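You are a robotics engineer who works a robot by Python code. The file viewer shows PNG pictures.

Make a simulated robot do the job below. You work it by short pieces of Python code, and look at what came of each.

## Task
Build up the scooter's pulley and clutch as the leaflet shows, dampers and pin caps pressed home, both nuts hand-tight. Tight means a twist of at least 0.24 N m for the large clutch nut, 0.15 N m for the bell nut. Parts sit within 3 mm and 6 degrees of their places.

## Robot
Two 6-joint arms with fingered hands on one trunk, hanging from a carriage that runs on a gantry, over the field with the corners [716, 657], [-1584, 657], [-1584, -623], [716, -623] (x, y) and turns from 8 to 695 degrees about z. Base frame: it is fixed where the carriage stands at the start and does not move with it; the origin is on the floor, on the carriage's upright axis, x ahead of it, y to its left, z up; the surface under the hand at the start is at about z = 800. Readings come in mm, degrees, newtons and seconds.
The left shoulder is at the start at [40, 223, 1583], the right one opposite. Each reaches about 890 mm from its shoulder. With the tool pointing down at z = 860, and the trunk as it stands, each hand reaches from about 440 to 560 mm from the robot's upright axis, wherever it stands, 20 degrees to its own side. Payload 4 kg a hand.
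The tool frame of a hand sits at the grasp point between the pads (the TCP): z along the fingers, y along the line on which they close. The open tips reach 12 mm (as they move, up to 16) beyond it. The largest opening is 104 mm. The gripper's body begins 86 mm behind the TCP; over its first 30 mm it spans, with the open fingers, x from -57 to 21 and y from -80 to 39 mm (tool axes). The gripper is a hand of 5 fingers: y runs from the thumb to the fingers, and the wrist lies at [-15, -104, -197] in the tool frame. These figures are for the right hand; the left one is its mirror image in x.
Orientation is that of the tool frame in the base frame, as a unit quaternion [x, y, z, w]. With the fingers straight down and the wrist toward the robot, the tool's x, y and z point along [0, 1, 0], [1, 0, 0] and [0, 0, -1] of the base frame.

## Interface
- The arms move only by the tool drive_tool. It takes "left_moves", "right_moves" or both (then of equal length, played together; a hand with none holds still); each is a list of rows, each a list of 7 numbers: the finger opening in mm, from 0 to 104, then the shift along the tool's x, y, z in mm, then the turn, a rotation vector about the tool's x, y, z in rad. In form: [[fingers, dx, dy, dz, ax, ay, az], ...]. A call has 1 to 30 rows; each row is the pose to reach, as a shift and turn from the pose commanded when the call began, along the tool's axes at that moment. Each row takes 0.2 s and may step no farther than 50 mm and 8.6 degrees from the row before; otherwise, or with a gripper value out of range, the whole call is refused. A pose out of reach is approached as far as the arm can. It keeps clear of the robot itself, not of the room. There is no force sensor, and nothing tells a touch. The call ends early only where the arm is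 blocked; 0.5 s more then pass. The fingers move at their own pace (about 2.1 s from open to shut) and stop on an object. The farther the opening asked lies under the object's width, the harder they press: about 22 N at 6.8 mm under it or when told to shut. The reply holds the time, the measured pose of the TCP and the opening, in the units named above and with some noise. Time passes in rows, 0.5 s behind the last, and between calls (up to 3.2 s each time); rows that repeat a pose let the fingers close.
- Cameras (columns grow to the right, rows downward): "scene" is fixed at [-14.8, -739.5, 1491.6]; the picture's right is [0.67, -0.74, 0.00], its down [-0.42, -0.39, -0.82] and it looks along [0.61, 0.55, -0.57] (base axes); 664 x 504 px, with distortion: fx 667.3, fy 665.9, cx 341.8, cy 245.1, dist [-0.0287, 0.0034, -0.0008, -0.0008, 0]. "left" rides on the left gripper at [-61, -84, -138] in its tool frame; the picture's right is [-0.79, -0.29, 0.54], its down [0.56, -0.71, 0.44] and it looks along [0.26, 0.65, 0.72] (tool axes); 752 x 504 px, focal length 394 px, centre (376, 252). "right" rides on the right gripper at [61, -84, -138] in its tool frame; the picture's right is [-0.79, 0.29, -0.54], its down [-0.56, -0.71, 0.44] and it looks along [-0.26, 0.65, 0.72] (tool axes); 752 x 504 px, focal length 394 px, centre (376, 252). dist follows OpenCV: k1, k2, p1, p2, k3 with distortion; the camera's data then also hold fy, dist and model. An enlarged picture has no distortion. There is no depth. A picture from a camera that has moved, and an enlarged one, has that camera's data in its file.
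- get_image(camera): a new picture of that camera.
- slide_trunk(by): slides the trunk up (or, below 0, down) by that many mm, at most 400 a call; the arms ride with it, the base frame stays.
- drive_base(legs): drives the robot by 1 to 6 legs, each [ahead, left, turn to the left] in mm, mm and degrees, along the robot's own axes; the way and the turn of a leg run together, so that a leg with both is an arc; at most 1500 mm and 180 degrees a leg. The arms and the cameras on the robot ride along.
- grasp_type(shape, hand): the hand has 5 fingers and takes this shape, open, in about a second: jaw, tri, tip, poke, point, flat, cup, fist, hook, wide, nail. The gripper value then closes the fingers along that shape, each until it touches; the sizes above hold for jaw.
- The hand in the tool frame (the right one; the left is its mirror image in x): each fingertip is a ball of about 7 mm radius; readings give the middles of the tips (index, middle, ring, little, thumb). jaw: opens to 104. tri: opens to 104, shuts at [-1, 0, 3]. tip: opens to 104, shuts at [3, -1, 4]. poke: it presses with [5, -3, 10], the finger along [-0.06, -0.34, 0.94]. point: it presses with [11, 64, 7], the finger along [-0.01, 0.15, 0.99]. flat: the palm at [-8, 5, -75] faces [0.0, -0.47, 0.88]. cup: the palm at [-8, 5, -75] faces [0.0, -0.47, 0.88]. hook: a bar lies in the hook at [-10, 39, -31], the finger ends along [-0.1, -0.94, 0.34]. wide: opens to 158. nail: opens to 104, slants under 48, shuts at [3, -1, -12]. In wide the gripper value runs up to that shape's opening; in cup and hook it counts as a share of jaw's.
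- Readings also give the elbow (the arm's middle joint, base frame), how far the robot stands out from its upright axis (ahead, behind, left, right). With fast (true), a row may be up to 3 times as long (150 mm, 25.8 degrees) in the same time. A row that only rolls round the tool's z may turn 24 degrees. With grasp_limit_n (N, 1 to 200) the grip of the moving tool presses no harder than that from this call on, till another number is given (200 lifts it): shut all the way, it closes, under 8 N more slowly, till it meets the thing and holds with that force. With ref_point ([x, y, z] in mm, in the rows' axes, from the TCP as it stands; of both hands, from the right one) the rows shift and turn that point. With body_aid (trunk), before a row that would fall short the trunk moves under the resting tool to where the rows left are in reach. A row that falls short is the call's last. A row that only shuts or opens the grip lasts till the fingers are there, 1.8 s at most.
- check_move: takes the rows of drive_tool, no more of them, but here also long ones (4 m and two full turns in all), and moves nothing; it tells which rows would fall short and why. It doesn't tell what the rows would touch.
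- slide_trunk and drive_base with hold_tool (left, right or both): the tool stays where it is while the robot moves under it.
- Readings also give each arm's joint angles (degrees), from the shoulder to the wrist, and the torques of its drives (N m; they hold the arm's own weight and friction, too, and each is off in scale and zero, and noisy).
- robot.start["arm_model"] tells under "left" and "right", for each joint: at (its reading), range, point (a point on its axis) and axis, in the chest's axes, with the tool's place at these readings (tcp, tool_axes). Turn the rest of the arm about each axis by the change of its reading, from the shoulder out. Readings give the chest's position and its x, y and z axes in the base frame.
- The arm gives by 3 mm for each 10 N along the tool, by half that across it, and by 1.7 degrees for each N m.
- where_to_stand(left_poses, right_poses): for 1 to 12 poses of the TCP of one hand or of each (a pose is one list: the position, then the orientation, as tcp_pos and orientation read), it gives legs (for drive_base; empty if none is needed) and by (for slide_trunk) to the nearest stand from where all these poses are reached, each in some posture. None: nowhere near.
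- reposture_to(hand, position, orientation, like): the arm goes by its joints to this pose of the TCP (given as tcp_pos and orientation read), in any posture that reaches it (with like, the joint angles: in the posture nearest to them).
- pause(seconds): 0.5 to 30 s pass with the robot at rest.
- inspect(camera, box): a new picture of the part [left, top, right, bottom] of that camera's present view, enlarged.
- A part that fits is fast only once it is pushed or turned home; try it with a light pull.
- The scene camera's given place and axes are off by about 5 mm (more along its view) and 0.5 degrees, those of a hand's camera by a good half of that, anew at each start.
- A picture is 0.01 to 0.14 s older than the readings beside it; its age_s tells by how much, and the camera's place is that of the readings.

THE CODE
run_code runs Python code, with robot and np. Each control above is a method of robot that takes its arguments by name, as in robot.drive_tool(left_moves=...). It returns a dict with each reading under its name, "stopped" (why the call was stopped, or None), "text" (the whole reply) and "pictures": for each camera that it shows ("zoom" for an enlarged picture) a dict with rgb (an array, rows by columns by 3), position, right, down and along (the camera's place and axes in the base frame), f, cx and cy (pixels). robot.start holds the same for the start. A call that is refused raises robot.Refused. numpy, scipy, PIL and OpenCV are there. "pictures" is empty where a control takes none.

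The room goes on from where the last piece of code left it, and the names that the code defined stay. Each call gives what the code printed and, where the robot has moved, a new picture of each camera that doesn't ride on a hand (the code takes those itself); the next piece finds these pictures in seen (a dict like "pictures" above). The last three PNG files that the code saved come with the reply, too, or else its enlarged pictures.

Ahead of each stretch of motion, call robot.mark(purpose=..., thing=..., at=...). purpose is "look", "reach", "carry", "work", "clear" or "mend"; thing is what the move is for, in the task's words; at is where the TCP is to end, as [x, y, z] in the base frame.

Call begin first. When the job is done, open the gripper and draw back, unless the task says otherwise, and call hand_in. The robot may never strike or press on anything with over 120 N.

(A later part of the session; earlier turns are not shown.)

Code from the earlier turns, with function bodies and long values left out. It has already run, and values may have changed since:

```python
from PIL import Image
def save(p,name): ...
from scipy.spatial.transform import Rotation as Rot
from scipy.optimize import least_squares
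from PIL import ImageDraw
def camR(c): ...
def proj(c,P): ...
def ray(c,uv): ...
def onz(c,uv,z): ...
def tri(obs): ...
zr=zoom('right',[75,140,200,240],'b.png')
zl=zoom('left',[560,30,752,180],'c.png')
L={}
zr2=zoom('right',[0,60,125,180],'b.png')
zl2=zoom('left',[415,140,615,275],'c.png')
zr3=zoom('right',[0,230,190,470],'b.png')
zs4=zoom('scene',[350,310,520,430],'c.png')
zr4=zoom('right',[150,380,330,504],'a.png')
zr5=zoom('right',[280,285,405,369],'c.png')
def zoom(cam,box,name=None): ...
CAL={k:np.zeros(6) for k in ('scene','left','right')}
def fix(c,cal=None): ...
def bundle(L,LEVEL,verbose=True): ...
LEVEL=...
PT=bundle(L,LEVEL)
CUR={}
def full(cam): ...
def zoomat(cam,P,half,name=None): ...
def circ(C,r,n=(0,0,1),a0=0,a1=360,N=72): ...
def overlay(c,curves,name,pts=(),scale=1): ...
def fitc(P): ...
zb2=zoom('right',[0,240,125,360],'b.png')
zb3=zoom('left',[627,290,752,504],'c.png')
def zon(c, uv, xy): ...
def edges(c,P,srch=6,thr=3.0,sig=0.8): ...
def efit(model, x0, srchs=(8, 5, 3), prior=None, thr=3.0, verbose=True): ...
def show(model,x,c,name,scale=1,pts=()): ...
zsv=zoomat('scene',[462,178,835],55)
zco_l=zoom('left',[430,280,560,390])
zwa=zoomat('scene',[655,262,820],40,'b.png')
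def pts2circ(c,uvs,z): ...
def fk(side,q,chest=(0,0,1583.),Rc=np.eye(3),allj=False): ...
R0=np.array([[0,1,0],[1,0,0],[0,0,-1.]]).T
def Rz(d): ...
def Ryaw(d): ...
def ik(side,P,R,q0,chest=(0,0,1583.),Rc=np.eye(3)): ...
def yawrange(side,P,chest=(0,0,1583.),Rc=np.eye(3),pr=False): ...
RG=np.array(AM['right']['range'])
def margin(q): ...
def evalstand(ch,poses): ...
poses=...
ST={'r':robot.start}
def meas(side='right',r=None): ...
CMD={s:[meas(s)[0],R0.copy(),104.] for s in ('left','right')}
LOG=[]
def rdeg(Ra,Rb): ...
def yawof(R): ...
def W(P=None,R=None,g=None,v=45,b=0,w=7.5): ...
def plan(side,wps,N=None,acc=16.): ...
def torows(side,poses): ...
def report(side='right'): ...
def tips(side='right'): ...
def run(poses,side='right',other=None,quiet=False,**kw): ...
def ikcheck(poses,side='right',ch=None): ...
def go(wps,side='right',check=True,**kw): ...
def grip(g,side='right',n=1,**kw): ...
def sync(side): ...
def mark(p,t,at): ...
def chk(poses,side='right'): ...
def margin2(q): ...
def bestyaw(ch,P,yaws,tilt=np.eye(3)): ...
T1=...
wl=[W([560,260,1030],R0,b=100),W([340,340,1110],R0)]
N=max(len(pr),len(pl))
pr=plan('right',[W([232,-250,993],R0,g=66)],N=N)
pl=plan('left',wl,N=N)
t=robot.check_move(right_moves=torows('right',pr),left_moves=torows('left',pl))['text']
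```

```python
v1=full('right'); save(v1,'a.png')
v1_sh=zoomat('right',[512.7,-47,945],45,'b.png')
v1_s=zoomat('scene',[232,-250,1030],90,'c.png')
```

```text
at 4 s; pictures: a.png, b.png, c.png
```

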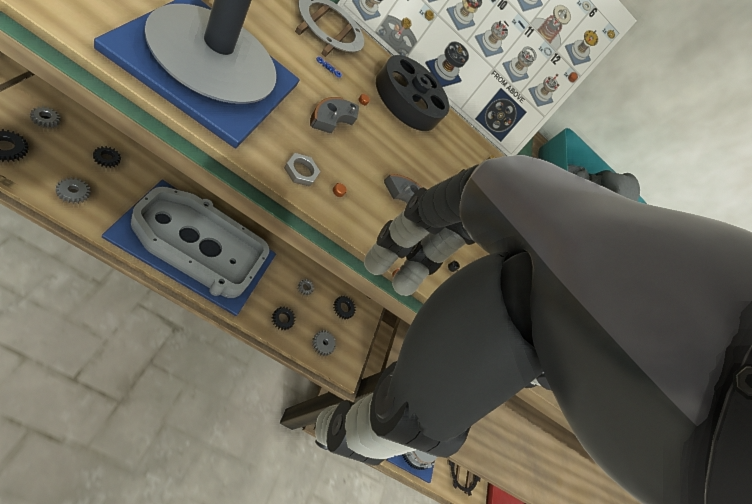

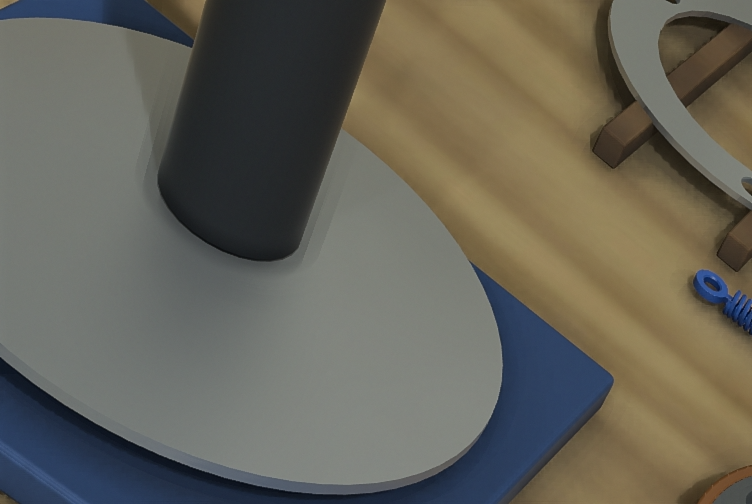

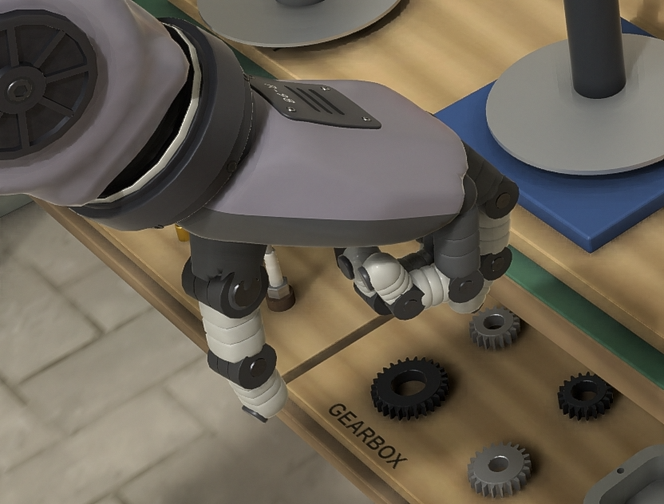

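```python
VC={}
for c in (zr,zr2,zr3,zr4,zr5,zb2): c['view']='r0'
for c in (zl,zl2,zb3,zco_l): c['view']='l0'
def curview(cam): return None if cam=='scene' else cam[0]+str(len(LOG))
def zoom(cam,box,name=None):
    r=robot.inspect(camera=cam,box=[float(b) for b in box]); z=r['pictures']['zoom']; z['name']=cam; z['view']=curview(cam); z['tcp']=meas('right'); z['cmd']=[np.copy(a) for a in CMD['right']]
    if name: save(z,name)
    return z
def full(cam):
    p=robot.get_image(camera=cam)['pictures'][cam]; p['name']=cam; p['view']=curview(cam); p['tcp']=meas('right'); CUR[cam]=p; return p
for c in (v1,v1_sh): c['view']=curview('right')
def fix(c,cal=None,vc=None):
    p=(CAL if cal is None else cal)[c['name']]
    R=camR(c); pos=c['position']+R@p[:3]; R2=R@Rot.from_rotvec(np.radians(p[3:])).as_matrix()
    q=(VC if vc is None else vc).get(c.get('view'))
    if q is not None:
        piv=pos+R@np.array([-15,45,165.]); Rq=Rot.from_rotvec(np.radians(q[3:])).as_matrix(); pos=piv+Rq@(pos-piv)+q[:3]; R2=Rq@R2
    d={k:c[k] for k in ('f','cx','cy','rgb','name')}; d['position']=pos; d['right'],d['down'],d['along']=R2.T; d['R']=R2
    return d
def camR(c):
    if 'R' in c: return c['R']
    R=np.array([c['right'],c['down'],c['along']],float).T
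    u,s,vt=np.linalg.svd(R); return u@vt
def bundle(verbose=True,sp=0.3,sa=0.07):
    keys=[k for k in L if len(L[k])>1]; P0=np.array([PT[k] if k in PT else tri([(fix(c),uv) for c,uv in L[k]])[0] for k in keys])
    names=['scene','left','right']; views=sorted({c.get('view') for k in keys for c,uv in L[k]}-{None}); nv=len(views)
    groups={}
    for i,k in enumerate(keys):
        for c,uv in L[k]:
            g=groups.setdefault((c['name'],c.get('view')),[c,[],[]]); g[1].append(i); g[2].append([(uv[0]-c['cx'])/c['f'],(uv[1]-c['cy'])/c['f']])
    def res(x,parts=False):
        cal={n:x[6*i:6*i+6] for i,n in enumerate(names)}; vc={v:x[18+6*i:24+6*i] for i,v in enumerate(views)}; P=x[18+6*nv:].reshape(-1,3); out=[]; pp={}
        for gk,(c,ii,xy) in groups.items():
            cc=fix(c,cal,vc); q=(P[ii]-cc['position'])@cc['R']; e=q[:,:2]-np.array(xy)*q[:,2:]
            out.append(e.ravel()/0.2); pp[gk]=(ii,e)
        if parts: return pp
        for g in LEVEL:
            z=np.array([P[keys.index(k),2] for k in g if k in keys]); out.append((z-z.mean())/0.15)
        out+=[cal['scene']/[4,4,7,.4,.4,.4],cal['left']/[2,2,3,.25,.25,.25],cal['right']/[2,2,3,.25,.25,.25]]
        for v in views: out.append(vc[v]/[sp,sp,sp,sa,sa,sa])
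        return np.concatenate(out)
    x0=np.r_[np.concatenate([CAL[n] for n in names]),np.concatenate([VC.get(v,np.zeros(6)) for v in views]),P0.ravel()]
    s=least_squares(res,x0,loss='soft_l1',f_scale=2.,x_scale='jac',max_nfev=30)
    for i,n in enumerate(names): CAL[n]=s.x[6*i:6*i+6]
    for i,v in enumerate(views): VC[v]=s.x[18+6*i:24+6*i]
    PT.update(dict(zip(keys,s.x[18+6*nv:].reshape(-1,3))))
    sd=np.sqrt(np.diag(np.linalg.pinv(s.jac.T@s.jac)))
    print('scene',CAL['scene'],'right',CAL['right'],'sd',sd[12:18],'cost %.1f'%s.cost,'ringA',PT['ringA'])
    if verbose:
        for gk,(ii,e) in res(s.x,True).items():
            n=np.linalg.norm(e,axis=1); print(gk,len(ii),'rms %.2f'%np.sqrt((n**2).mean()),[(keys[i],round(a,2)) for i,a in zip(ii,n) if a>.5],VC.get(gk[1]))
RAD={}
for k,r0 in [('ringA',4.5),('ringB',4.5),('ringC',4.5),('sh1big',7),('sh1piv',4.4),('sh2big',7),('sh2piv',4.4),('sp1a',2.9),('sp2b',2.9),('sp3a',2.9),('nutS',6.2),('dm1',3.2)]:
    m=lambda x:[(c,circ(x[:3],x[3],N=40)) for c,uv in L[k]]
    print(k,PT[k],end=' '); x=efit(m,list(PT[k])+[r0],srchs=(3,2),prior=[1,1,1,1]); RAD[k]=x[3]
```

```text
ringA [765.51 -52.07 823.78] [765.58 -51.93 823.82   4.4 ] n 124 med 0.28
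ringB [ 788.09 -130.09  823.75] [ 788.05 -130.03  823.83    4.4 ] n 124 med 0.24
ringC [ 709.04 -110.67  823.73] [ 709.11 -110.57  823.78    4.41] n 122 med 0.17
sh1big [ 580.34 -171.04  827.29] [ 580.57 -170.72  827.12    6.77] n 84 med 0.06
sh1piv [ 611.68 -190.99  827.27] [ 611.87 -190.68  827.12    4.21] n 84 med 0.06
sh2big [ 552.94 -315.27  827.25] [ 553.05 -315.1   827.28    6.79] n 84 med 0.09
sh2piv [ 546.18 -351.7   827.28] [ 546.3  -351.58  827.26    4.24] n 84 med 0.08
sp1a [706.56  -7.86 818.46] [706.43  -7.91 818.33   2.69] n 124 med 0.23
sp2b [ 664.21 -149.48  818.38] [ 664.17 -149.4   818.28    2.58] n 84 med 0.13
sp3a [ 788.96 -486.51  818.43] [ 788.57 -486.54  818.54    2.72] n 84 med 0.12
nutS [ 763.6  -438.88  823.77] [ 763.8  -438.8   823.34    6.24] n 84 med 0.13
dm1 [ 670.99 -386.98  824.02] [ 670.93 -386.99  823.92    3.21] n 84 med 0.05
at 4 s; pictures: none, as the robot has not moved
```

```python
RAD.update(ringA=4.4,ringB=4.4,ringC=4.4,sh1big=6.8,sh2big=6.8,sh1piv=4.23,sh2piv=4.23,nutS=6.24,dm1=3.2)
for k in ('sp1a','sp1b','sp2a','sp2b','sp3a','sp3b'): RAD[k]=2.65
sc=fix(full('scene'))
PT['sh3big']=onz(fix(zs4),(495,401.5),827.25); PT['sh3piv']=onz(fix(zs4),(384,368),827.25); PT['dm2']=onz(fix(zs4),(237.5,349),823.9); PT['dm3']=onz(sc,(320.5,382.5),823.9)
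RAD.update(sh3big=6.8,sh3piv=4.23,dm2=3.2,dm3=3.2)
GONE=set()
def fithole(c,P,r,srchs=(6,3,2),N=48,arc=(0,360)):
    m=lambda x:[(c,circ([x[0],x[1],P[2]],r,N=N,a0=arc[0],a1=arc[1]))]
    x=efit(m,P[:2],srchs=srchs,verbose=False); Q=np.array([x[0],x[1],P[2]]); C=circ(Q,r,N=N,a0=arc[0],a1=arc[1]); q,n,ok=edges(c,C,2)
    e=np.abs(((proj(fix(c),C)-q)*n).sum(1)); return Q,float((ok&(e<.8)).mean())
def sheet(items,name,sz=125,cols=6):
    rows=(len(items)+cols-1)//cols; S=Image.new('RGB',(cols*sz,max(rows,1)*sz))
    for i,(c,Q,r,txt) in enumerate(items):
        cc=fix(c); uv=proj(cc,Q); C=proj(cc,circ(Q,r,N=24)); h=np.abs(C-uv).max()*1.9
        im=Image.fromarray(c['rgb'].astype(np.uint8)).transform((sz,sz),Image.EXTENT,(uv[0]-h+.5,uv[1]-h+.5,uv[0]+h+.5,uv[1]+h+.5),Image.BICUBIC); d=ImageDraw.Draw(im)
        for u,v in (C-uv+h)/(2*h)*sz: d.point([u,v],fill=(0,255,0))
        d.text((2,2),txt,fill=(255,255,0)); S.paste(im,(i%cols*sz,i//cols*sz))
    S.save(name)
def measure_lm(cam,keys=None,name='lm.png',minq=.8,maxshift=2.5):
    c0=full(cam); cc=fix(c0); H,Wd=c0['rgb'].shape[:2]; items=[]; got={}
    for k in keys or RAD:
        if k in GONE: continue
        P=PT[k]; uv=proj(cc,P); d=ray(cc,uv)
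        if (P-cc['position'])@cc['along']<20 or not(8<uv[0]<Wd-8 and 8<uv[1]<H-8) or d[2]>-.4: continue
        dep=(P-cc['position'])@cc['along']; z=zoomat(cam,P,max(dep/cc['f']*H/12,RAD[k]*4))
        try: Q,ql=fithole(z,P,RAD[k],srchs=(8,4,2) if RAD[k]>4 else (5,3,2))
        except Exception as e: continue
        ok=ql>=minq and np.linalg.norm(Q-P)<maxshift
        items.append((z,Q,RAD[k],'%s %.2f %s'%(k,ql,'ok' if ok else 'X')))
        if ok:
            L[k]=[o for o in L.get(k,[]) if not(o[0]['name']==cam and o[0].get('view')==z['view'])]+[(z,proj(fix(z),Q))]; got[k]=Q-P
    sheet(items,name); return got
for k in RAD:
    if k in L: L[k]=[(c,proj(fix(c),fithole(c,PT[k],RAD[k],srchs=(3,2))[0])) for c,uv in L[k]]
print(measure_lm('scene',name='a.png'))
print(measure_lm('right',name='b.png'))
LEVEL=[['ringA','ringB','ringC'],['sp1a','sp1b','sp2a','sp2b','sp3a','sp3b'],['cap1','cap2'],['sh1big','sh1piv','sh2big','sh2piv','sh3big','sh3piv'],['dm1','dm2','dm3']]
bundle()
```

```text
{'ringA': array([-0.02,  0.22,  0.  ]), 'ringB': array([0.03, 0.26, 0.  ]), 'ringC': array([0.08, 0.24, 0.  ]), 'sh1big': array([0.06, 0.14, 0.  ]), 'sh1piv': array([0.03, 0.17, 0.  ]), 'sh2big': array([0.05, 0.25, 0.  ]), 'sh2piv': array([0.03, 0.09, 0.  ]), 'sp1a': array([-0.47, -0.19,  0.  ]), 'sp2b': array([ 0.  , -0.04,  0.  ]), 'sp3a': array([-0.46, -0.13,  0.  ]), 'nutS': array([-0.38, -0.17,  0.  ]), 'dm1': array([-0.17, -0.12,  0.  ]), 'sp1b': array([-0.64, -0.19,  0.  ]), 'sp2a': array([-0.03, -0.02,  0.  ]), 'sp3b': array([-0.09, -0.03,  0.  ]), 'sh3big': array([-0.1 ,  0.02,  0.  ]), 'sh3piv': array([-0.07, -0.05,  0.  ]), 'dm2': array([-0.73, -0.35,  0.  ])}
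{}
scene [ 0.93  5.56  5.57 -0.26  0.06 -0.21] right [ 0.09 -1.08 -3.54 -0.06 -0.03 -0.08] sd [1.66 1.67 2.15 0.15 0.13 0.14] cost 10.6 ringA [765.56 -51.86 823.79]
('right', 'r0') 23 rms 0.11 [] [-0.    0.02  0.03 -0.    0.01  0.  ]
('left', 'l0') 13 rms 0.10 [] [ 0.   -0.01 -0.01  0.02  0.01 -0.  ]
('scene', None) 26 rms 0.09 [] None
at 4 s; pictures: a.png, b.png
```

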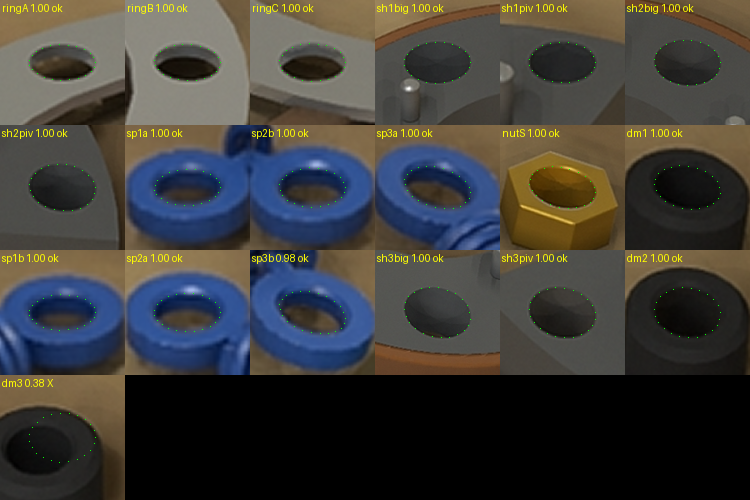

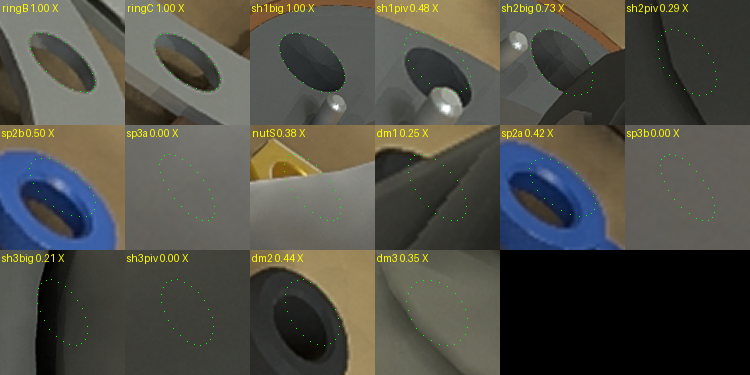

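```python
print(measure_lm('right',keys=['ringB','ringC','sh1big'],name='b.png',maxshift=6))
bundle()
print(measure_lm('right',keys=['ringB','ringC','sh1big','sh1piv','sp2a','sp2b','dm2'],name='b.png',maxshift=3))
PT['dm3']=PT['dm3']+np.array([-2.2,-0.2,0])
print(measure_lm('scene',keys=['dm3'],name='a.png',maxshift=4))
bundle()
```

```text
{'ringB': array([-3.2 ,  0.01,  0.  ]), 'ringC': array([-3.07, -0.15,  0.  ]), 'sh1big': array([-2.52, -0.06,  0.  ])}
scene [ 1.71  6.25  2.76 -0.27  0.04 -0.23] right [ 0.43 -1.12 -3.62 -0.04 -0.03 -0.09] sd [1.55 1.64 2.16 0.11 0.11 0.1 ] cost 11.0 ringA [766.75 -51.3  822.12]
('right', 'r0') 23 rms 0.11 [] [-0.02 -0.01  0.02 -0.01  0.01  0.01]
('left', 'l0') 13 rms 0.09 [] [ 0.    0.   -0.01  0.03  0.01 -0.  ]
('scene', None) 26 rms 0.09 [] None
('right', 'r1') 3 rms 0.04 [] [ 0.02  0.03  0.02  0.01 -0.01 -0.01]
{'ringB': array([0.03, 0.03, 0.  ]), 'ringC': array([-0.08, -0.02,  0.  ]), 'sh1big': array([ 0.01, -0.05,  0.  ]), 'sh1piv': array([ 0.04, -0.05,  0.  ]), 'sp2a': array([ 0.06, -0.1 ,  0.  ]), 'sp2b': array([0.03, 0.  , 0.  ])}
{'dm3': array([-0.33, -1.36,  0.  ])}
scene [ 1.73  6.19  2.86 -0.26  0.04 -0.24] right [ 0.41 -1.13 -3.64 -0.03 -0.03 -0.09] sd [1.54 1.63 2.16 0.11 0.11 0.1 ] cost 11.0 ringA [766.73 -51.27 822.2 ]
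('right', 'r0') 23 rms 0.11 [] [-0.02 -0.02  0.02 -0.01  0.01  0.01]
('left', 'l0') 13 rms 0.09 [] [ 0.    0.   -0.01  0.03  0.01 -0.  ]
('scene', None) 26 rms 0.09 [] None
('right', 'r1') 6 rms 0.04 [] [ 0.02  0.03  0.02  0.01 -0.01 -0.01]
at 4 s; pictures: b.png, a.png
```

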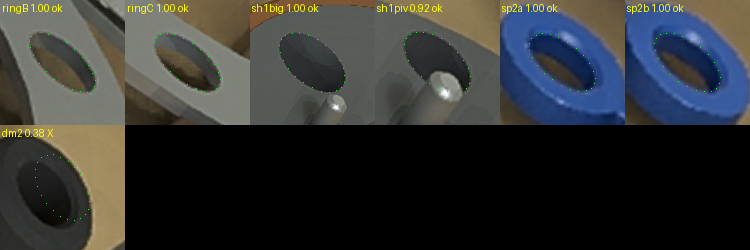

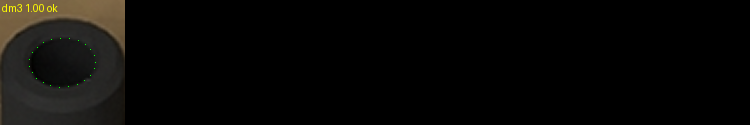

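```python
def base(dx,dy,turn=0):
    r=robot.drive_base(legs=[[float(dx),float(dy),float(turn)]]); ST['r']=r; LOG.append(r); sync('right'); sync('left')
    print('base',r['robot x, y, heading'],r['chest position'],r['stopped']); report()
def trunk(by):
    r=robot.slide_trunk(by=float(by)); ST['r']=r; LOG.append(r); sync('right'); sync('left'); print(r['chest position'],r['stopped']); report()
mark('reach','movable sheave',[472,190,950])
base(240,440); trunk(-43)
v2=full('right'); save(v2,'a.png')
v2_sv=zoomat('right',[472,190,850],75,'b.png')
print(measure_lm('right',name='c.png'))
```

```text
base [240.8, 439.7, -0.3] [241.3, 442.6, 1583.9] None
right t 7.0 tcp [473.3 192.4 992.4] err [0. 0. 0.] rot err [0. 0. 0.] yaw 0.0 w 65.4 stopped None
[241.3, 442.4, 1540.9] None
right t 8.1 tcp [473.7 191.7 949.4] err [0. 0. 0.] rot err [0. 0. 0.] yaw 0.0 w 65.4 stopped None
{}
at 8 s; pictures: scene, a.png, b.png, c.png
```

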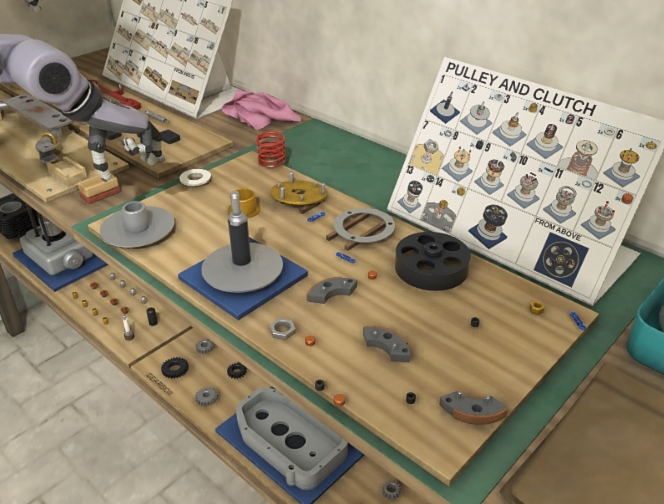

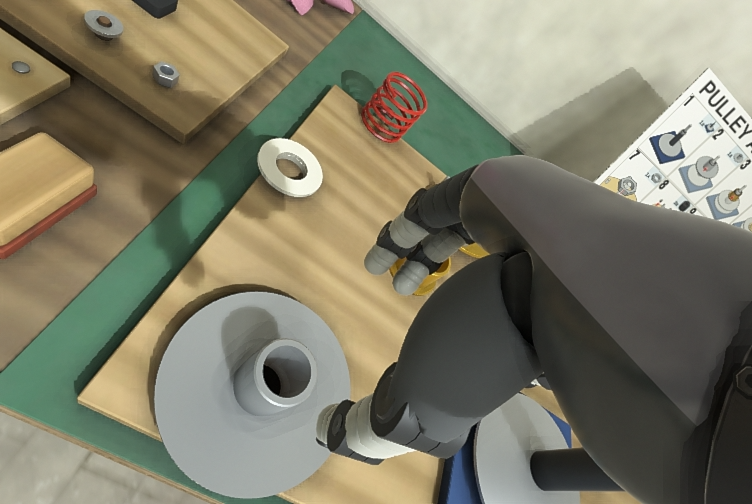

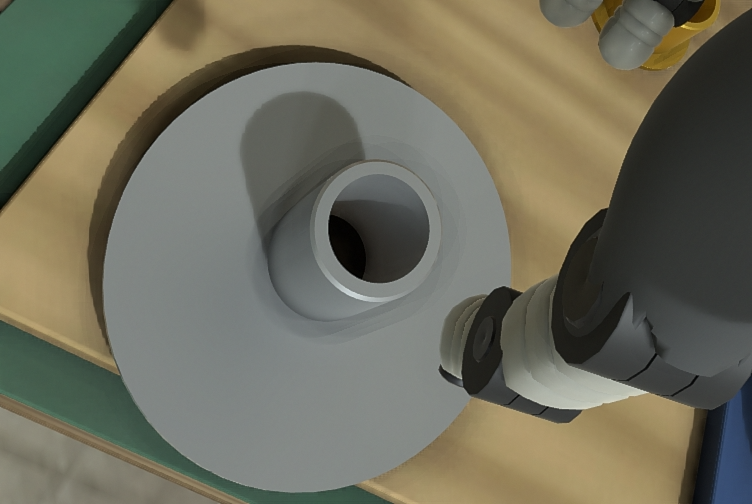

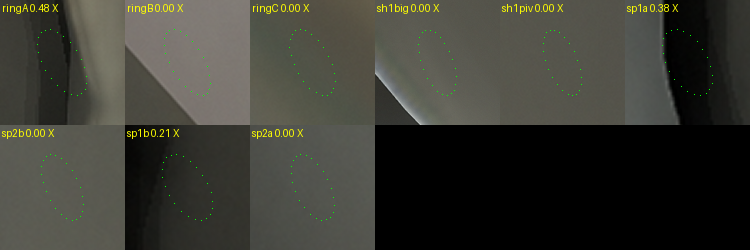

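```python
print(tri([(fix(v2_sv),(379,228)),(fix(zsv),(310.5,85))]))
P,_=tri([(fix(v2_sv),(379,228)),(fix(zsv),(310.5,85))])
def two(views,P,r,key=None,srchs=(8,4,2),arcs=None):
    out=[]
    for i,c in enumerate(views):
        Q,q=fithole(c,np.array(P,float),r,srchs=srchs,N=72,arc=(0,360) if arcs is None else arcs[i]); out.append((c,proj(fix(c),Q))); print('  q',round(q,2),end='')
    X,e=tri([(fix(c),uv) for c,uv in out]); print(key,X,np.round(e,2))
    if key: L[key]=out; PT[key]=X
    return X
P=two([v2_sv,zsv],P,15.3,'svhub')
m=lambda x:[(c,circ(x[:3],x[3])) for c in (v2_sv,zsv)]+[(v2_sv,circ([x[0],x[1],x[4]],x[5],a0=-20,a1=190)),(zsv,circ([x[0],x[1],x[4]],x[5],a0=-40,a1=30)),(zsv,circ([x[0],x[1],x[4]],x[5],a0=80,a1=140)),(v2_sv,circ([x[0],x[1],x[6]],x[7],a0=80,a1=200)),(zsv,circ([x[0],x[1],x[6]],x[7],a0=180,a1=300))]
x=efit(m,list(P)+[15.3,P[2]-38,64.5,P[2]-38,20],srchs=(12,6,3)); show(m,x,v2_sv,'a.png'); show(m,x,zsv,'b.png')
v2_wa=zoomat('right',[657,267,822],40,'c.png')
```

```text
(array([474.54, 196.56, 863.48]), [0.29306471394068495, 0.29306471394095496])
  q 1.0  q 1.0svhub [474.75 196.58 863.71] [0.5 0.5]
[474.46 196.65 863.52  15.29 825.15  64.89 824.36  19.83] n 488 med 0.4
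at 8 s; pictures: a.png, b.png, c.png
```

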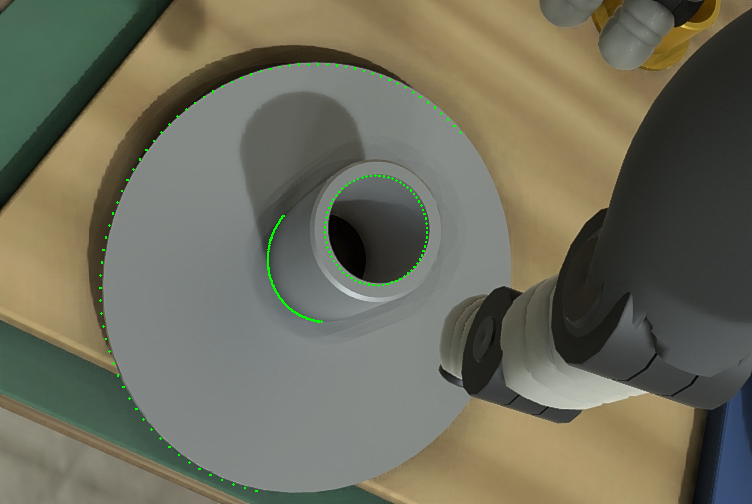

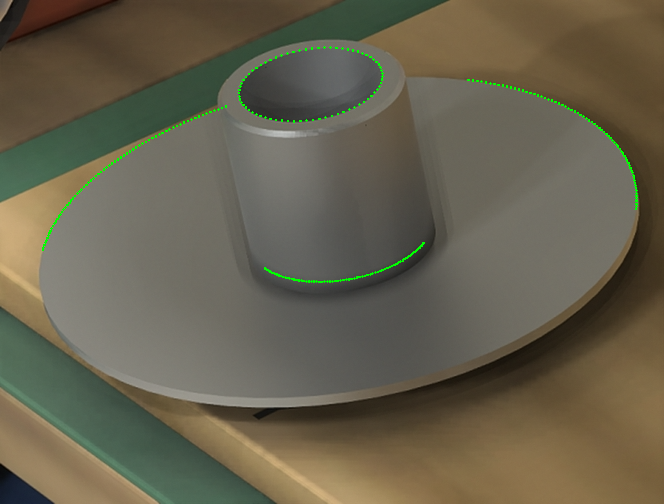

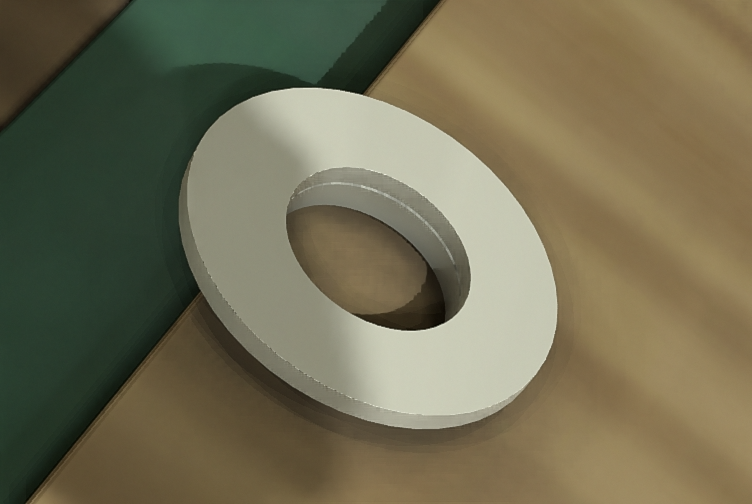

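```python
P,e=tri([(fix(v2_wa),(378,249)),(fix(zwa),(320,220))]); print(P,e)
two([v2_wa,zwa],P,15.3,'washer')
v2_sh=zoomat('right',[513,-46,850],40,'a.png'); s_ft=zoomat('scene',[513,-46,850],25)
m=lambda x:[(v1_sh,circ(x[:3],x[3],a0=130,a1=270)),(v2_sh,circ(x[:3],x[3],a0=50,a1=170)),(s_ft,circ(x[:3],x[3],a0=160,a1=305))]
x=efit(m,[513.5,-46,850,14.5],srchs=(16,8,3)); show(m,x,v2_sh,'a.png'); show(m,x,s_ft,'b.png'); show(m,x,v1_sh,'c.png'); xft=x
two([v1_sh,v2_sh,s_ft],x[:3],x[3],'foot',arcs=[(130,270),(50,170),(160,305)],srchs=(5,3,2))
bundle(); print(PT['svhub'],PT['washer'],PT['foot'])
```

```text
[656.76 266.99 822.71] [0.2543623655344481, 0.25436236553433894]
  q 0.62  q 0.97washer [656.83 267.   822.88] [0.37 0.37]
[513.48 -45.76 847.4   14.61] n 188 med 0.3
  q 1.0  q 1.0  q 1.0foot [514.18 -45.48 847.17] [0.32 0.68 0.41]
scene [ 0.8   6.65  3.12 -0.23  0.1  -0.21] right [ 0.28 -0.96 -3.73 -0.04 -0.   -0.01] sd [1.52 1.61 2.15 0.11 0.09 0.06] cost 11.7 ringA [767.12 -51.61 822.43]
('right', 'r0') 23 rms 0.11 [] [ 0.02 -0.11  0.   -0.03  0.    0.01]
('left', 'l0') 13 rms 0.09 [] [ 0.01 -0.   -0.01  0.03  0.01 -0.  ]
('scene', None) 29 rms 0.08 [] None
('right', 'r1') 7 rms 0.05 [] [ 0.06  0.12  0.06  0.02 -0.01  0.  ]
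('right', 'r3') 3 rms 0.02 [] [-0.09  0.01 -0.03  0.01  0.01 -0.02]
[474.99 196.5  863.65] [657.43 266.83 822.72] [514.11 -45.62 847.26]
at 8 s; pictures: a.png, b.png, c.png
```

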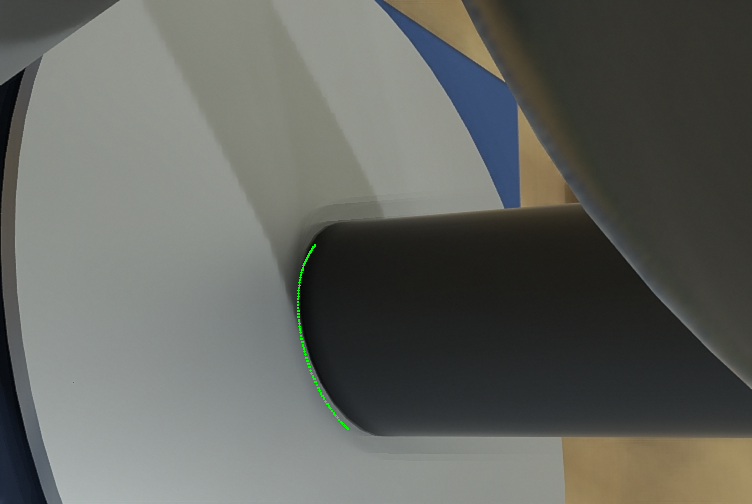

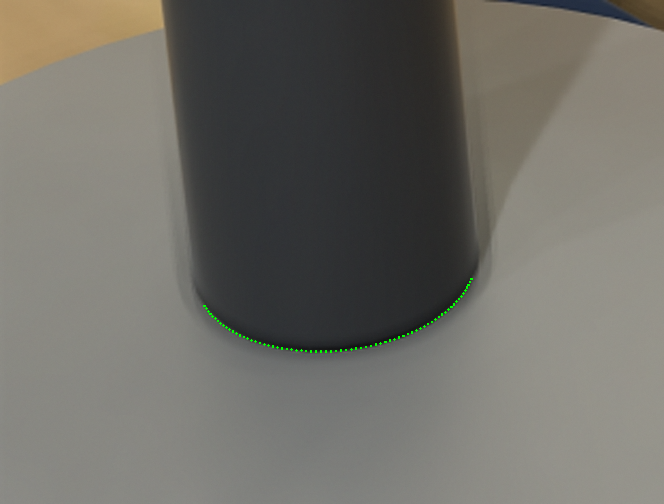

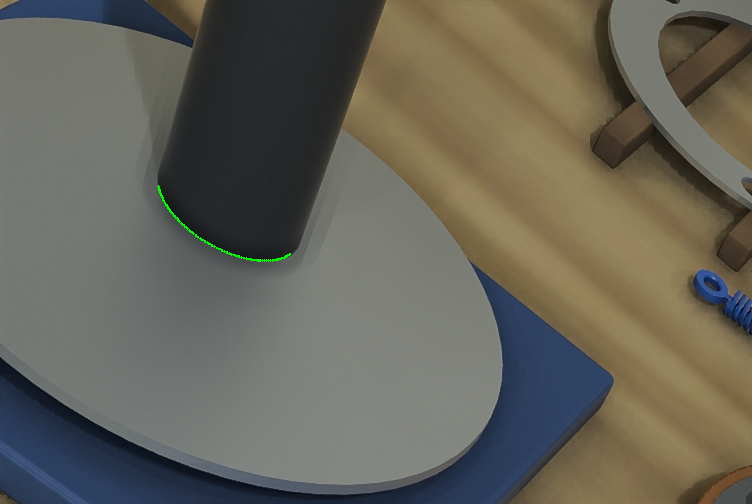

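```python
ZB=812.3; SH=PT['foot'][:2].copy()
H=PT['svhub']
mark('reach','movable sheave',[H[0]-0.8,H[1]+0.4,860])
go([W([H[0]-0.8,H[1]+0.4,900],R0,g=58,v=35),W([H[0]-0.8,H[1]+0.4,860],v=15)])
a=zoomat('right',H,45,'a.png')
grip(28); print(tips())
b=zoomat('right',H,45,'b.png'); c=zoomat('scene',H,60,'c.png')
```

```text
right t 9.8 tcp [474.3 196.8 860.2] err [ 0.11 -0.1   0.2 ] rot err [0. 0. 0.] yaw 0.0 w 57.4 stopped None
right t 11.5 tcp [474.2 196.8 860. ] err [ 0.01 -0.1   0.  ] rot err [0. 0. 0.] yaw 0.0 w 27.7 stopped None
[[  6.3  20.    3.8]
 [-10.3  20.9   4.2]
 [-26.2  -6.5 -54.6]
 [-41.9  -9.9 -62.2]
 [ -0.2 -22.1   2.5]]
at 12 s; pictures: scene, a.png, b.png, c.png
```

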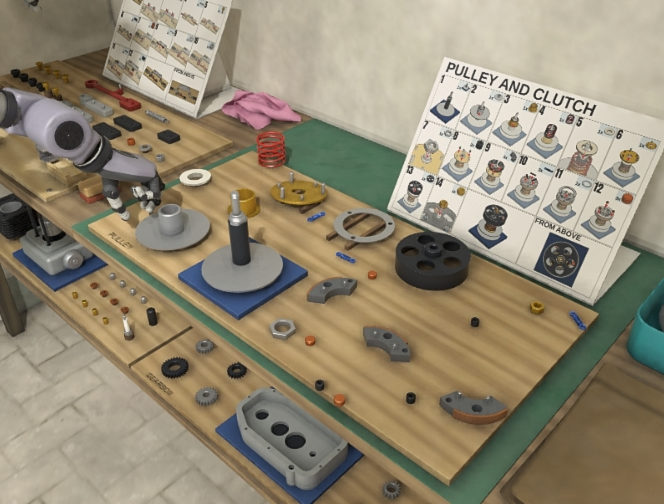

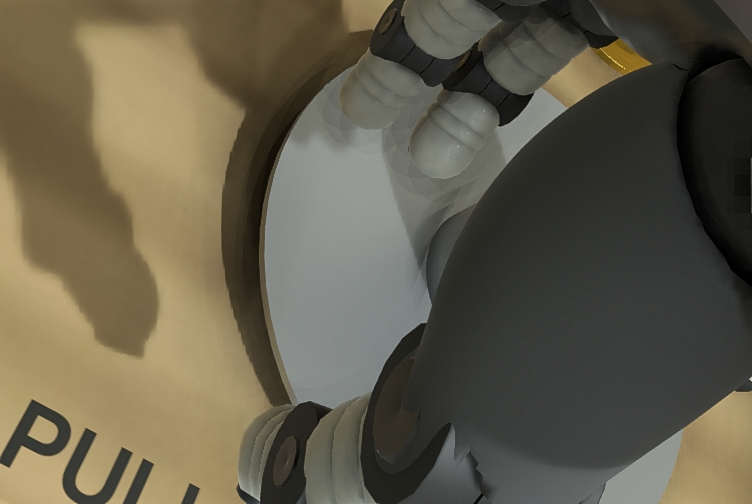

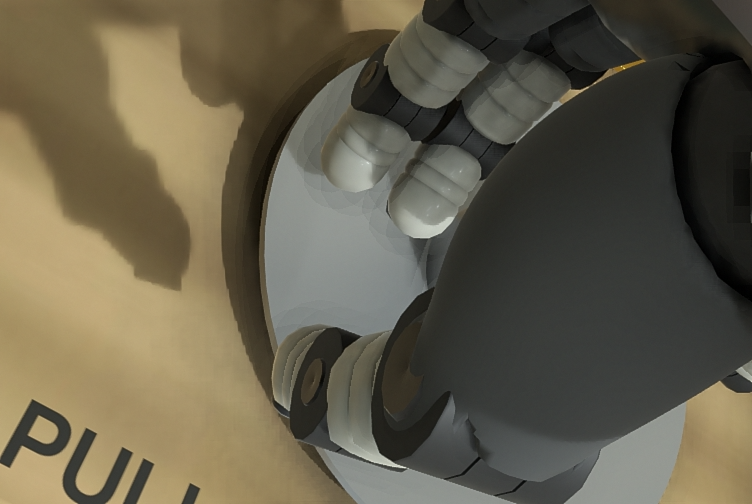

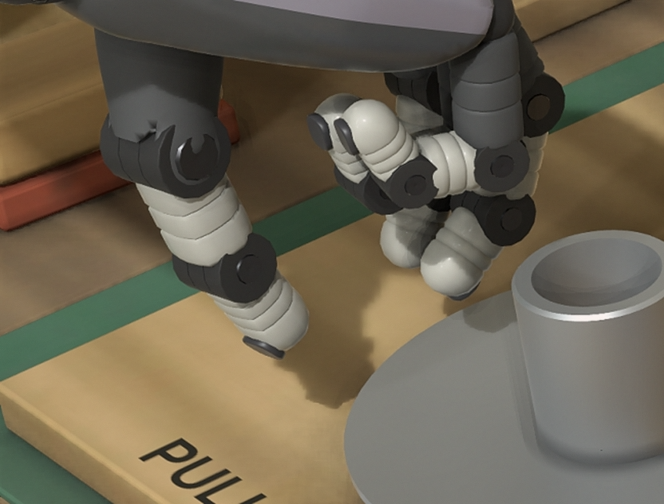

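```python
print(LOG[-2]['text'][-400:])
sc=fix(full('scene')); P=onz(sc,(169,211),863.6); print(P)
zsv2=zoomat('scene',P-[0,0,20],55,'a.png')
m=lambda x:[(zsv2,circ([x[0],x[1],x[2]],15.3)),(zsv2,circ([x[0],x[1],x[2]-38.5],64.9,a0=-40,a1=30)),(zsv2,circ([x[0],x[1],x[2]-38.5],64.9,a0=90,a1=140))]
x=efit(m,P,srchs=(16,8,3),prior=[10,10,.1]); show(m,x,zsv2,'a.png'); Hs=x.copy()
GONE|={'svhub'}
print(measure_lm('scene',name='b.png'))
```

```text
0.7]
right_joint torques: [-1.71, -0.29, 1.87, 6.9, -0.78, 0.83, 0.03]
right_elbow: [116.8, 241.2, 1237.4]
right joints allow a turn about the tool's z of: [0.0, -170.0]
trunk travel left (down, up): [-713.0, 87.0]
robot x, y, heading: [241.0, 440.0, -0.3]
stands out: [416.0, 193.0, 426.0, 308.0]
chest position: [241.3, 442.5, 1540.9]
chest axes: [[1.0, 0.0, 0.0], [0.0, 1.0, 0.0], [0.0, 0.0, 1.0]]
[509.35 138.63 863.6 ]
[511.32 140.12 865.47] n 218 med 0.21
{'ringA': array([-0.09,  0.07,  0.  ]), 'ringB': array([-0.04,  0.04,  0.  ]), 'ringC': array([-0.11, -0.12,  0.  ]), 'sh1big': array([0.01, 0.01, 0.  ]), 'sh1piv': array([-0.03,  0.01,  0.  ]), 'sh2big': array([-0.02,  0.06,  0.  ]), 'sh2piv': array([-0.04, -0.01,  0.  ]), 'sp1a': array([-0.1 , -0.02,  0.  ]), 'sp2b': array([ 0.08, -0.09,  0.  ]), 'sp3a': array([0.04, 0.02, 0.  ]), 'nutS': array([0.03, 0.07, 0.  ]), 'dm1': array([0.1 , 0.04, 0.  ]), 'sp1b': array([-0.08,  0.11,  0.  ]), 'sp2a': array([ 0.02, -0.16,  0.  ]), 'sp3b': array([0.06, 0.  , 0.  ]), 'sh3big': array([-0.76, -1.79,  0.  ]), 'sh3piv': array([-0.7 , -1.81,  0.  ]), 'dm3': array([-0.14, -1.23,  0.  ])}
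at 12 s; pictures: a.png, b.png
```

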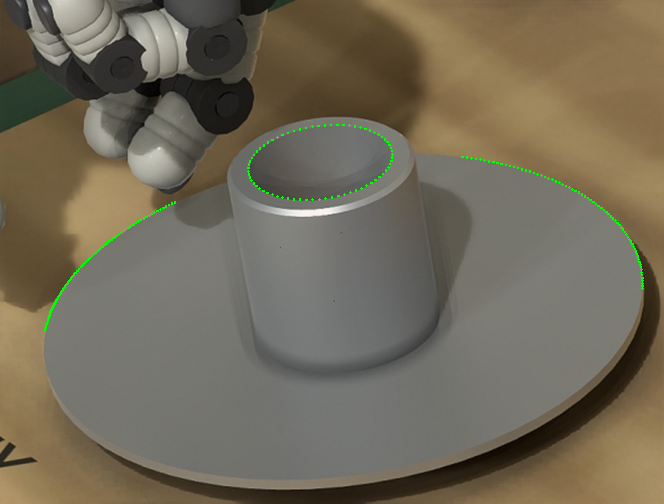

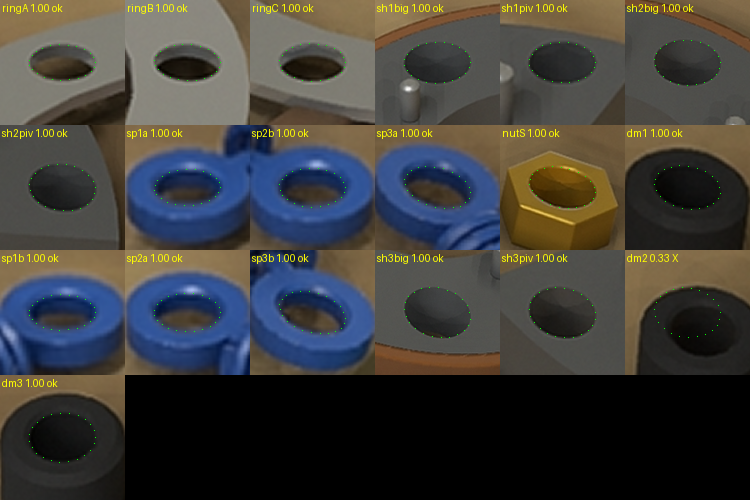

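```python
def nrm(a,b): return np.array([np.tan(np.radians(a)),np.tan(np.radians(b)),1.])/np.linalg.norm([np.tan(np.radians(a)),np.tan(np.radians(b)),1.])
def m(x):
    n=nrm(x[3],x[4]); C=x[:3]
    return [(zsv2,circ(C,15.3,n)),(zsv2,circ(C-38.5*n,x[5],n,a0=-40,a1=30)),(zsv2,circ(C-38.5*n,x[5],n,a0=100,a1=140)),(b,circ(C-38.5*n,x[5],n,a0=65,a1=130))]
x=efit(m,[512.6,142.8,863.6,0,0,64.7],srchs=(12,6,3)); show(m,x,zsv2,'a.png'); show(m,x,b,'b.png'); H=x[:3].copy()
```

```text
[513.36 143.76 862.85  -0.08   0.07  65.17] n 267 med 0.01
at 12 s; pictures: a.png, b.png
```

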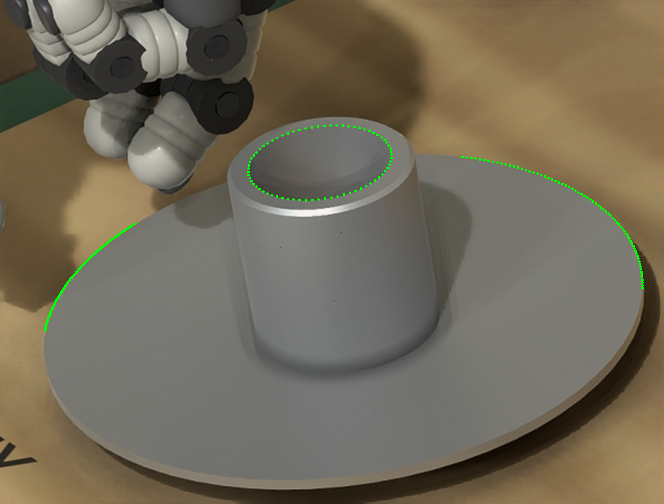

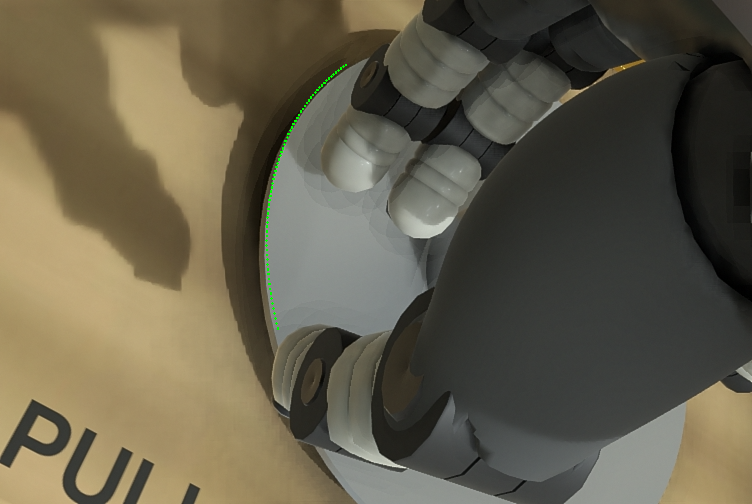

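```python
G=np.array([H[0],H[1]+1.2,859.5])
mark('mend','movable sheave',G)
go([W([474.2,196.9,892],g=44,b=18,v=25),W([G[0],G[1],892],g=58,b=18,v=30),W(G,v=14)])
a=zoomat('right',H,45,'a.png'); c=zoomat('scene',H,60,'b.png')
print(fithole(a,H,15.3,arc=(20,170)),fithole(c,H,15.3))
```

```text
right t 13.4 tcp [513.7 144.4 860.6] err [ 0.34 -0.56  1.1 ] rot err [ 0.16  0.   -0.  ] yaw 0.0 w 56.1 stopped None
(array([513.43, 142.01, 862.85]), 0.8333333333333334) (array([513.43, 143.91, 862.85]), 0.9791666666666666)
at 13 s; pictures: scene, a.png, b.png
```

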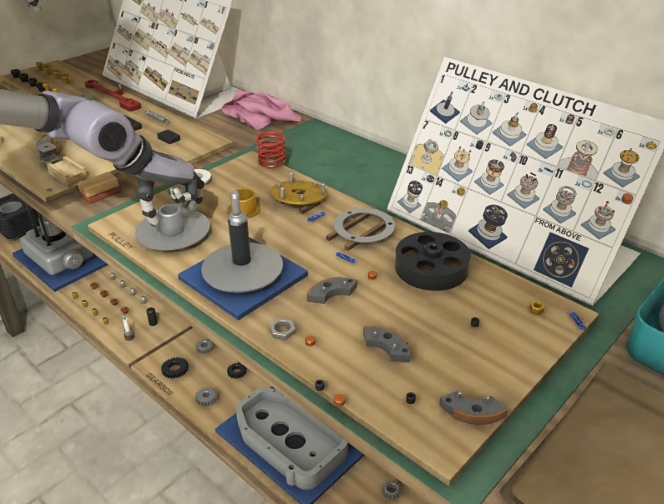

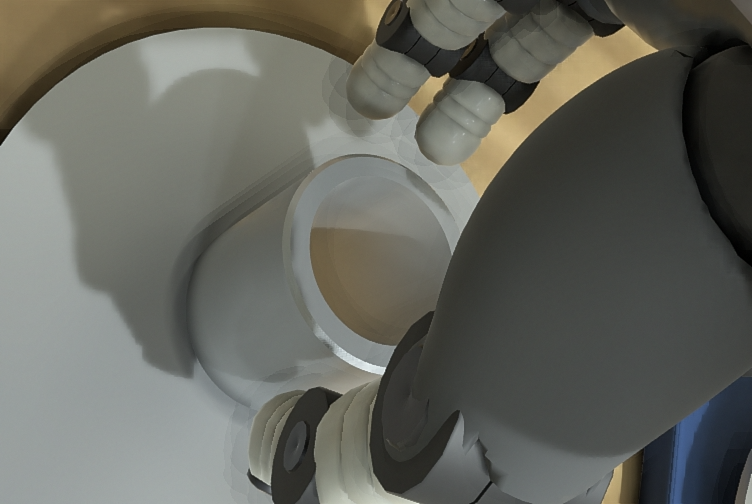

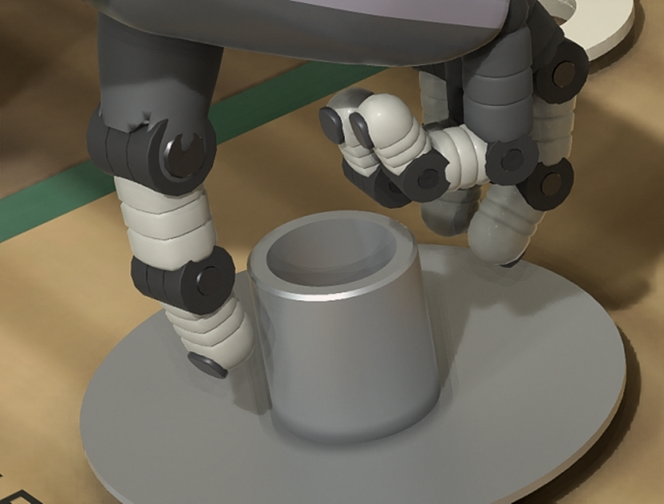

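```python
grip(28); print(tips())
if ST['r']['right_grip_width']>33:
    mark('carry','movable sheave',[SH[0],SH[1]+1.2,1030])
    go([W([G[0],G[1],900],v=25,b=20),W([G[0],G[1]-30,1038],b=70,v=40),W([SH[0],SH[1]+1.2,1036],v=35)])
    print(tips())
    Pt,Rt=meas()
    a=zoomat('right',Pt,75,'a.png'); c=zoomat('scene',Pt-[0,0,35],65,'b.png')
```

```text
right t 14.9 tcp [513.2 145.6 859. ] err [-0.16  0.64 -0.5 ] rot err [ 0.  0. -0.] yaw 0.0 w 32.9 stopped None
[[  7.8  23.4   4.2]
 [ -9.4  21.7   2.8]
 [-26.2  -6.8 -63.3]
 [-42.1  -9.4 -67.4]
 [  0.1 -24.    3.1]]
at 15 s; pictures: scene
```

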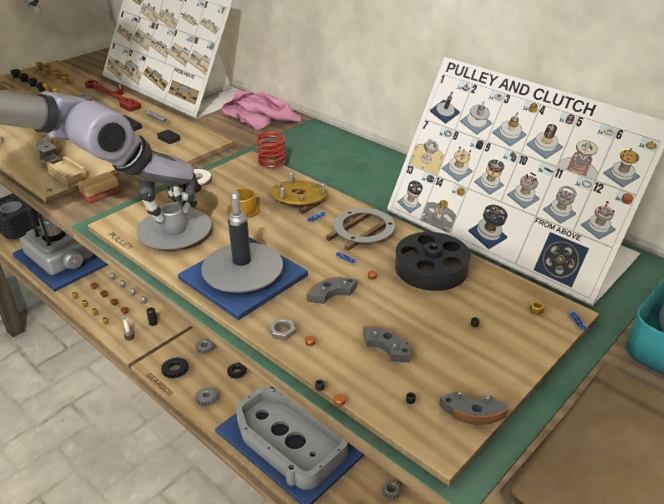

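```python
a=zoomat('right',H,45,'a.png'); c=zoomat('scene',H,45,'b.png')
Pt,Rt=meas(); TW=tips()@Rt.T+Pt
def sph(c,P,r):
    d=P-fix(c)['position']; return circ(P,r,d/np.linalg.norm(d)*(-1),N=36)
overlay(a,[sph(a,p,7) for p in TW]+[circ(H,15.3),circ(H,19.8)],'a.png',pts=TW); overlay(c,[sph(c,p,7) for p in TW]+[circ(H,15.3),circ(H,19.8)],'b.png',pts=TW)
```

```text
at 15 s; pictures: a.png, b.png
```

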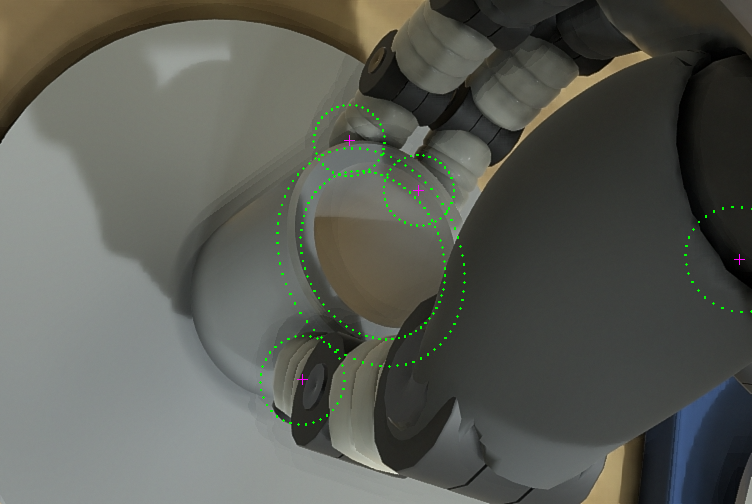

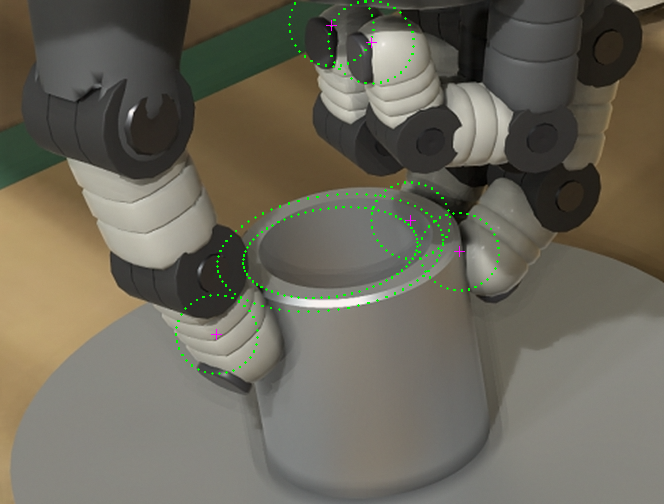

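```python
r0=LOG[0]; P_,R_=meas('right',r0); T0=np.array(r0['right_fingertips'])@R_.T+P_
overlay(v1_s,[sph(v1_s,p,7) for p in T0],'a.png',pts=T0)
r0=LOG[4]; P_,R_=meas('right',r0); T0=np.array(r0['right_fingertips'])@R_.T+P_; print(r0['right_grip_width'])
overlay(b,[sph(b,p,7) for p in T0],'b.png',pts=T0)
overlay(zsv2,[sph(zsv2,p,7) for p in T0],'c.png',pts=T0)
```

```text
27.7
at 15 s; pictures: a.png, b.png, c.png
```

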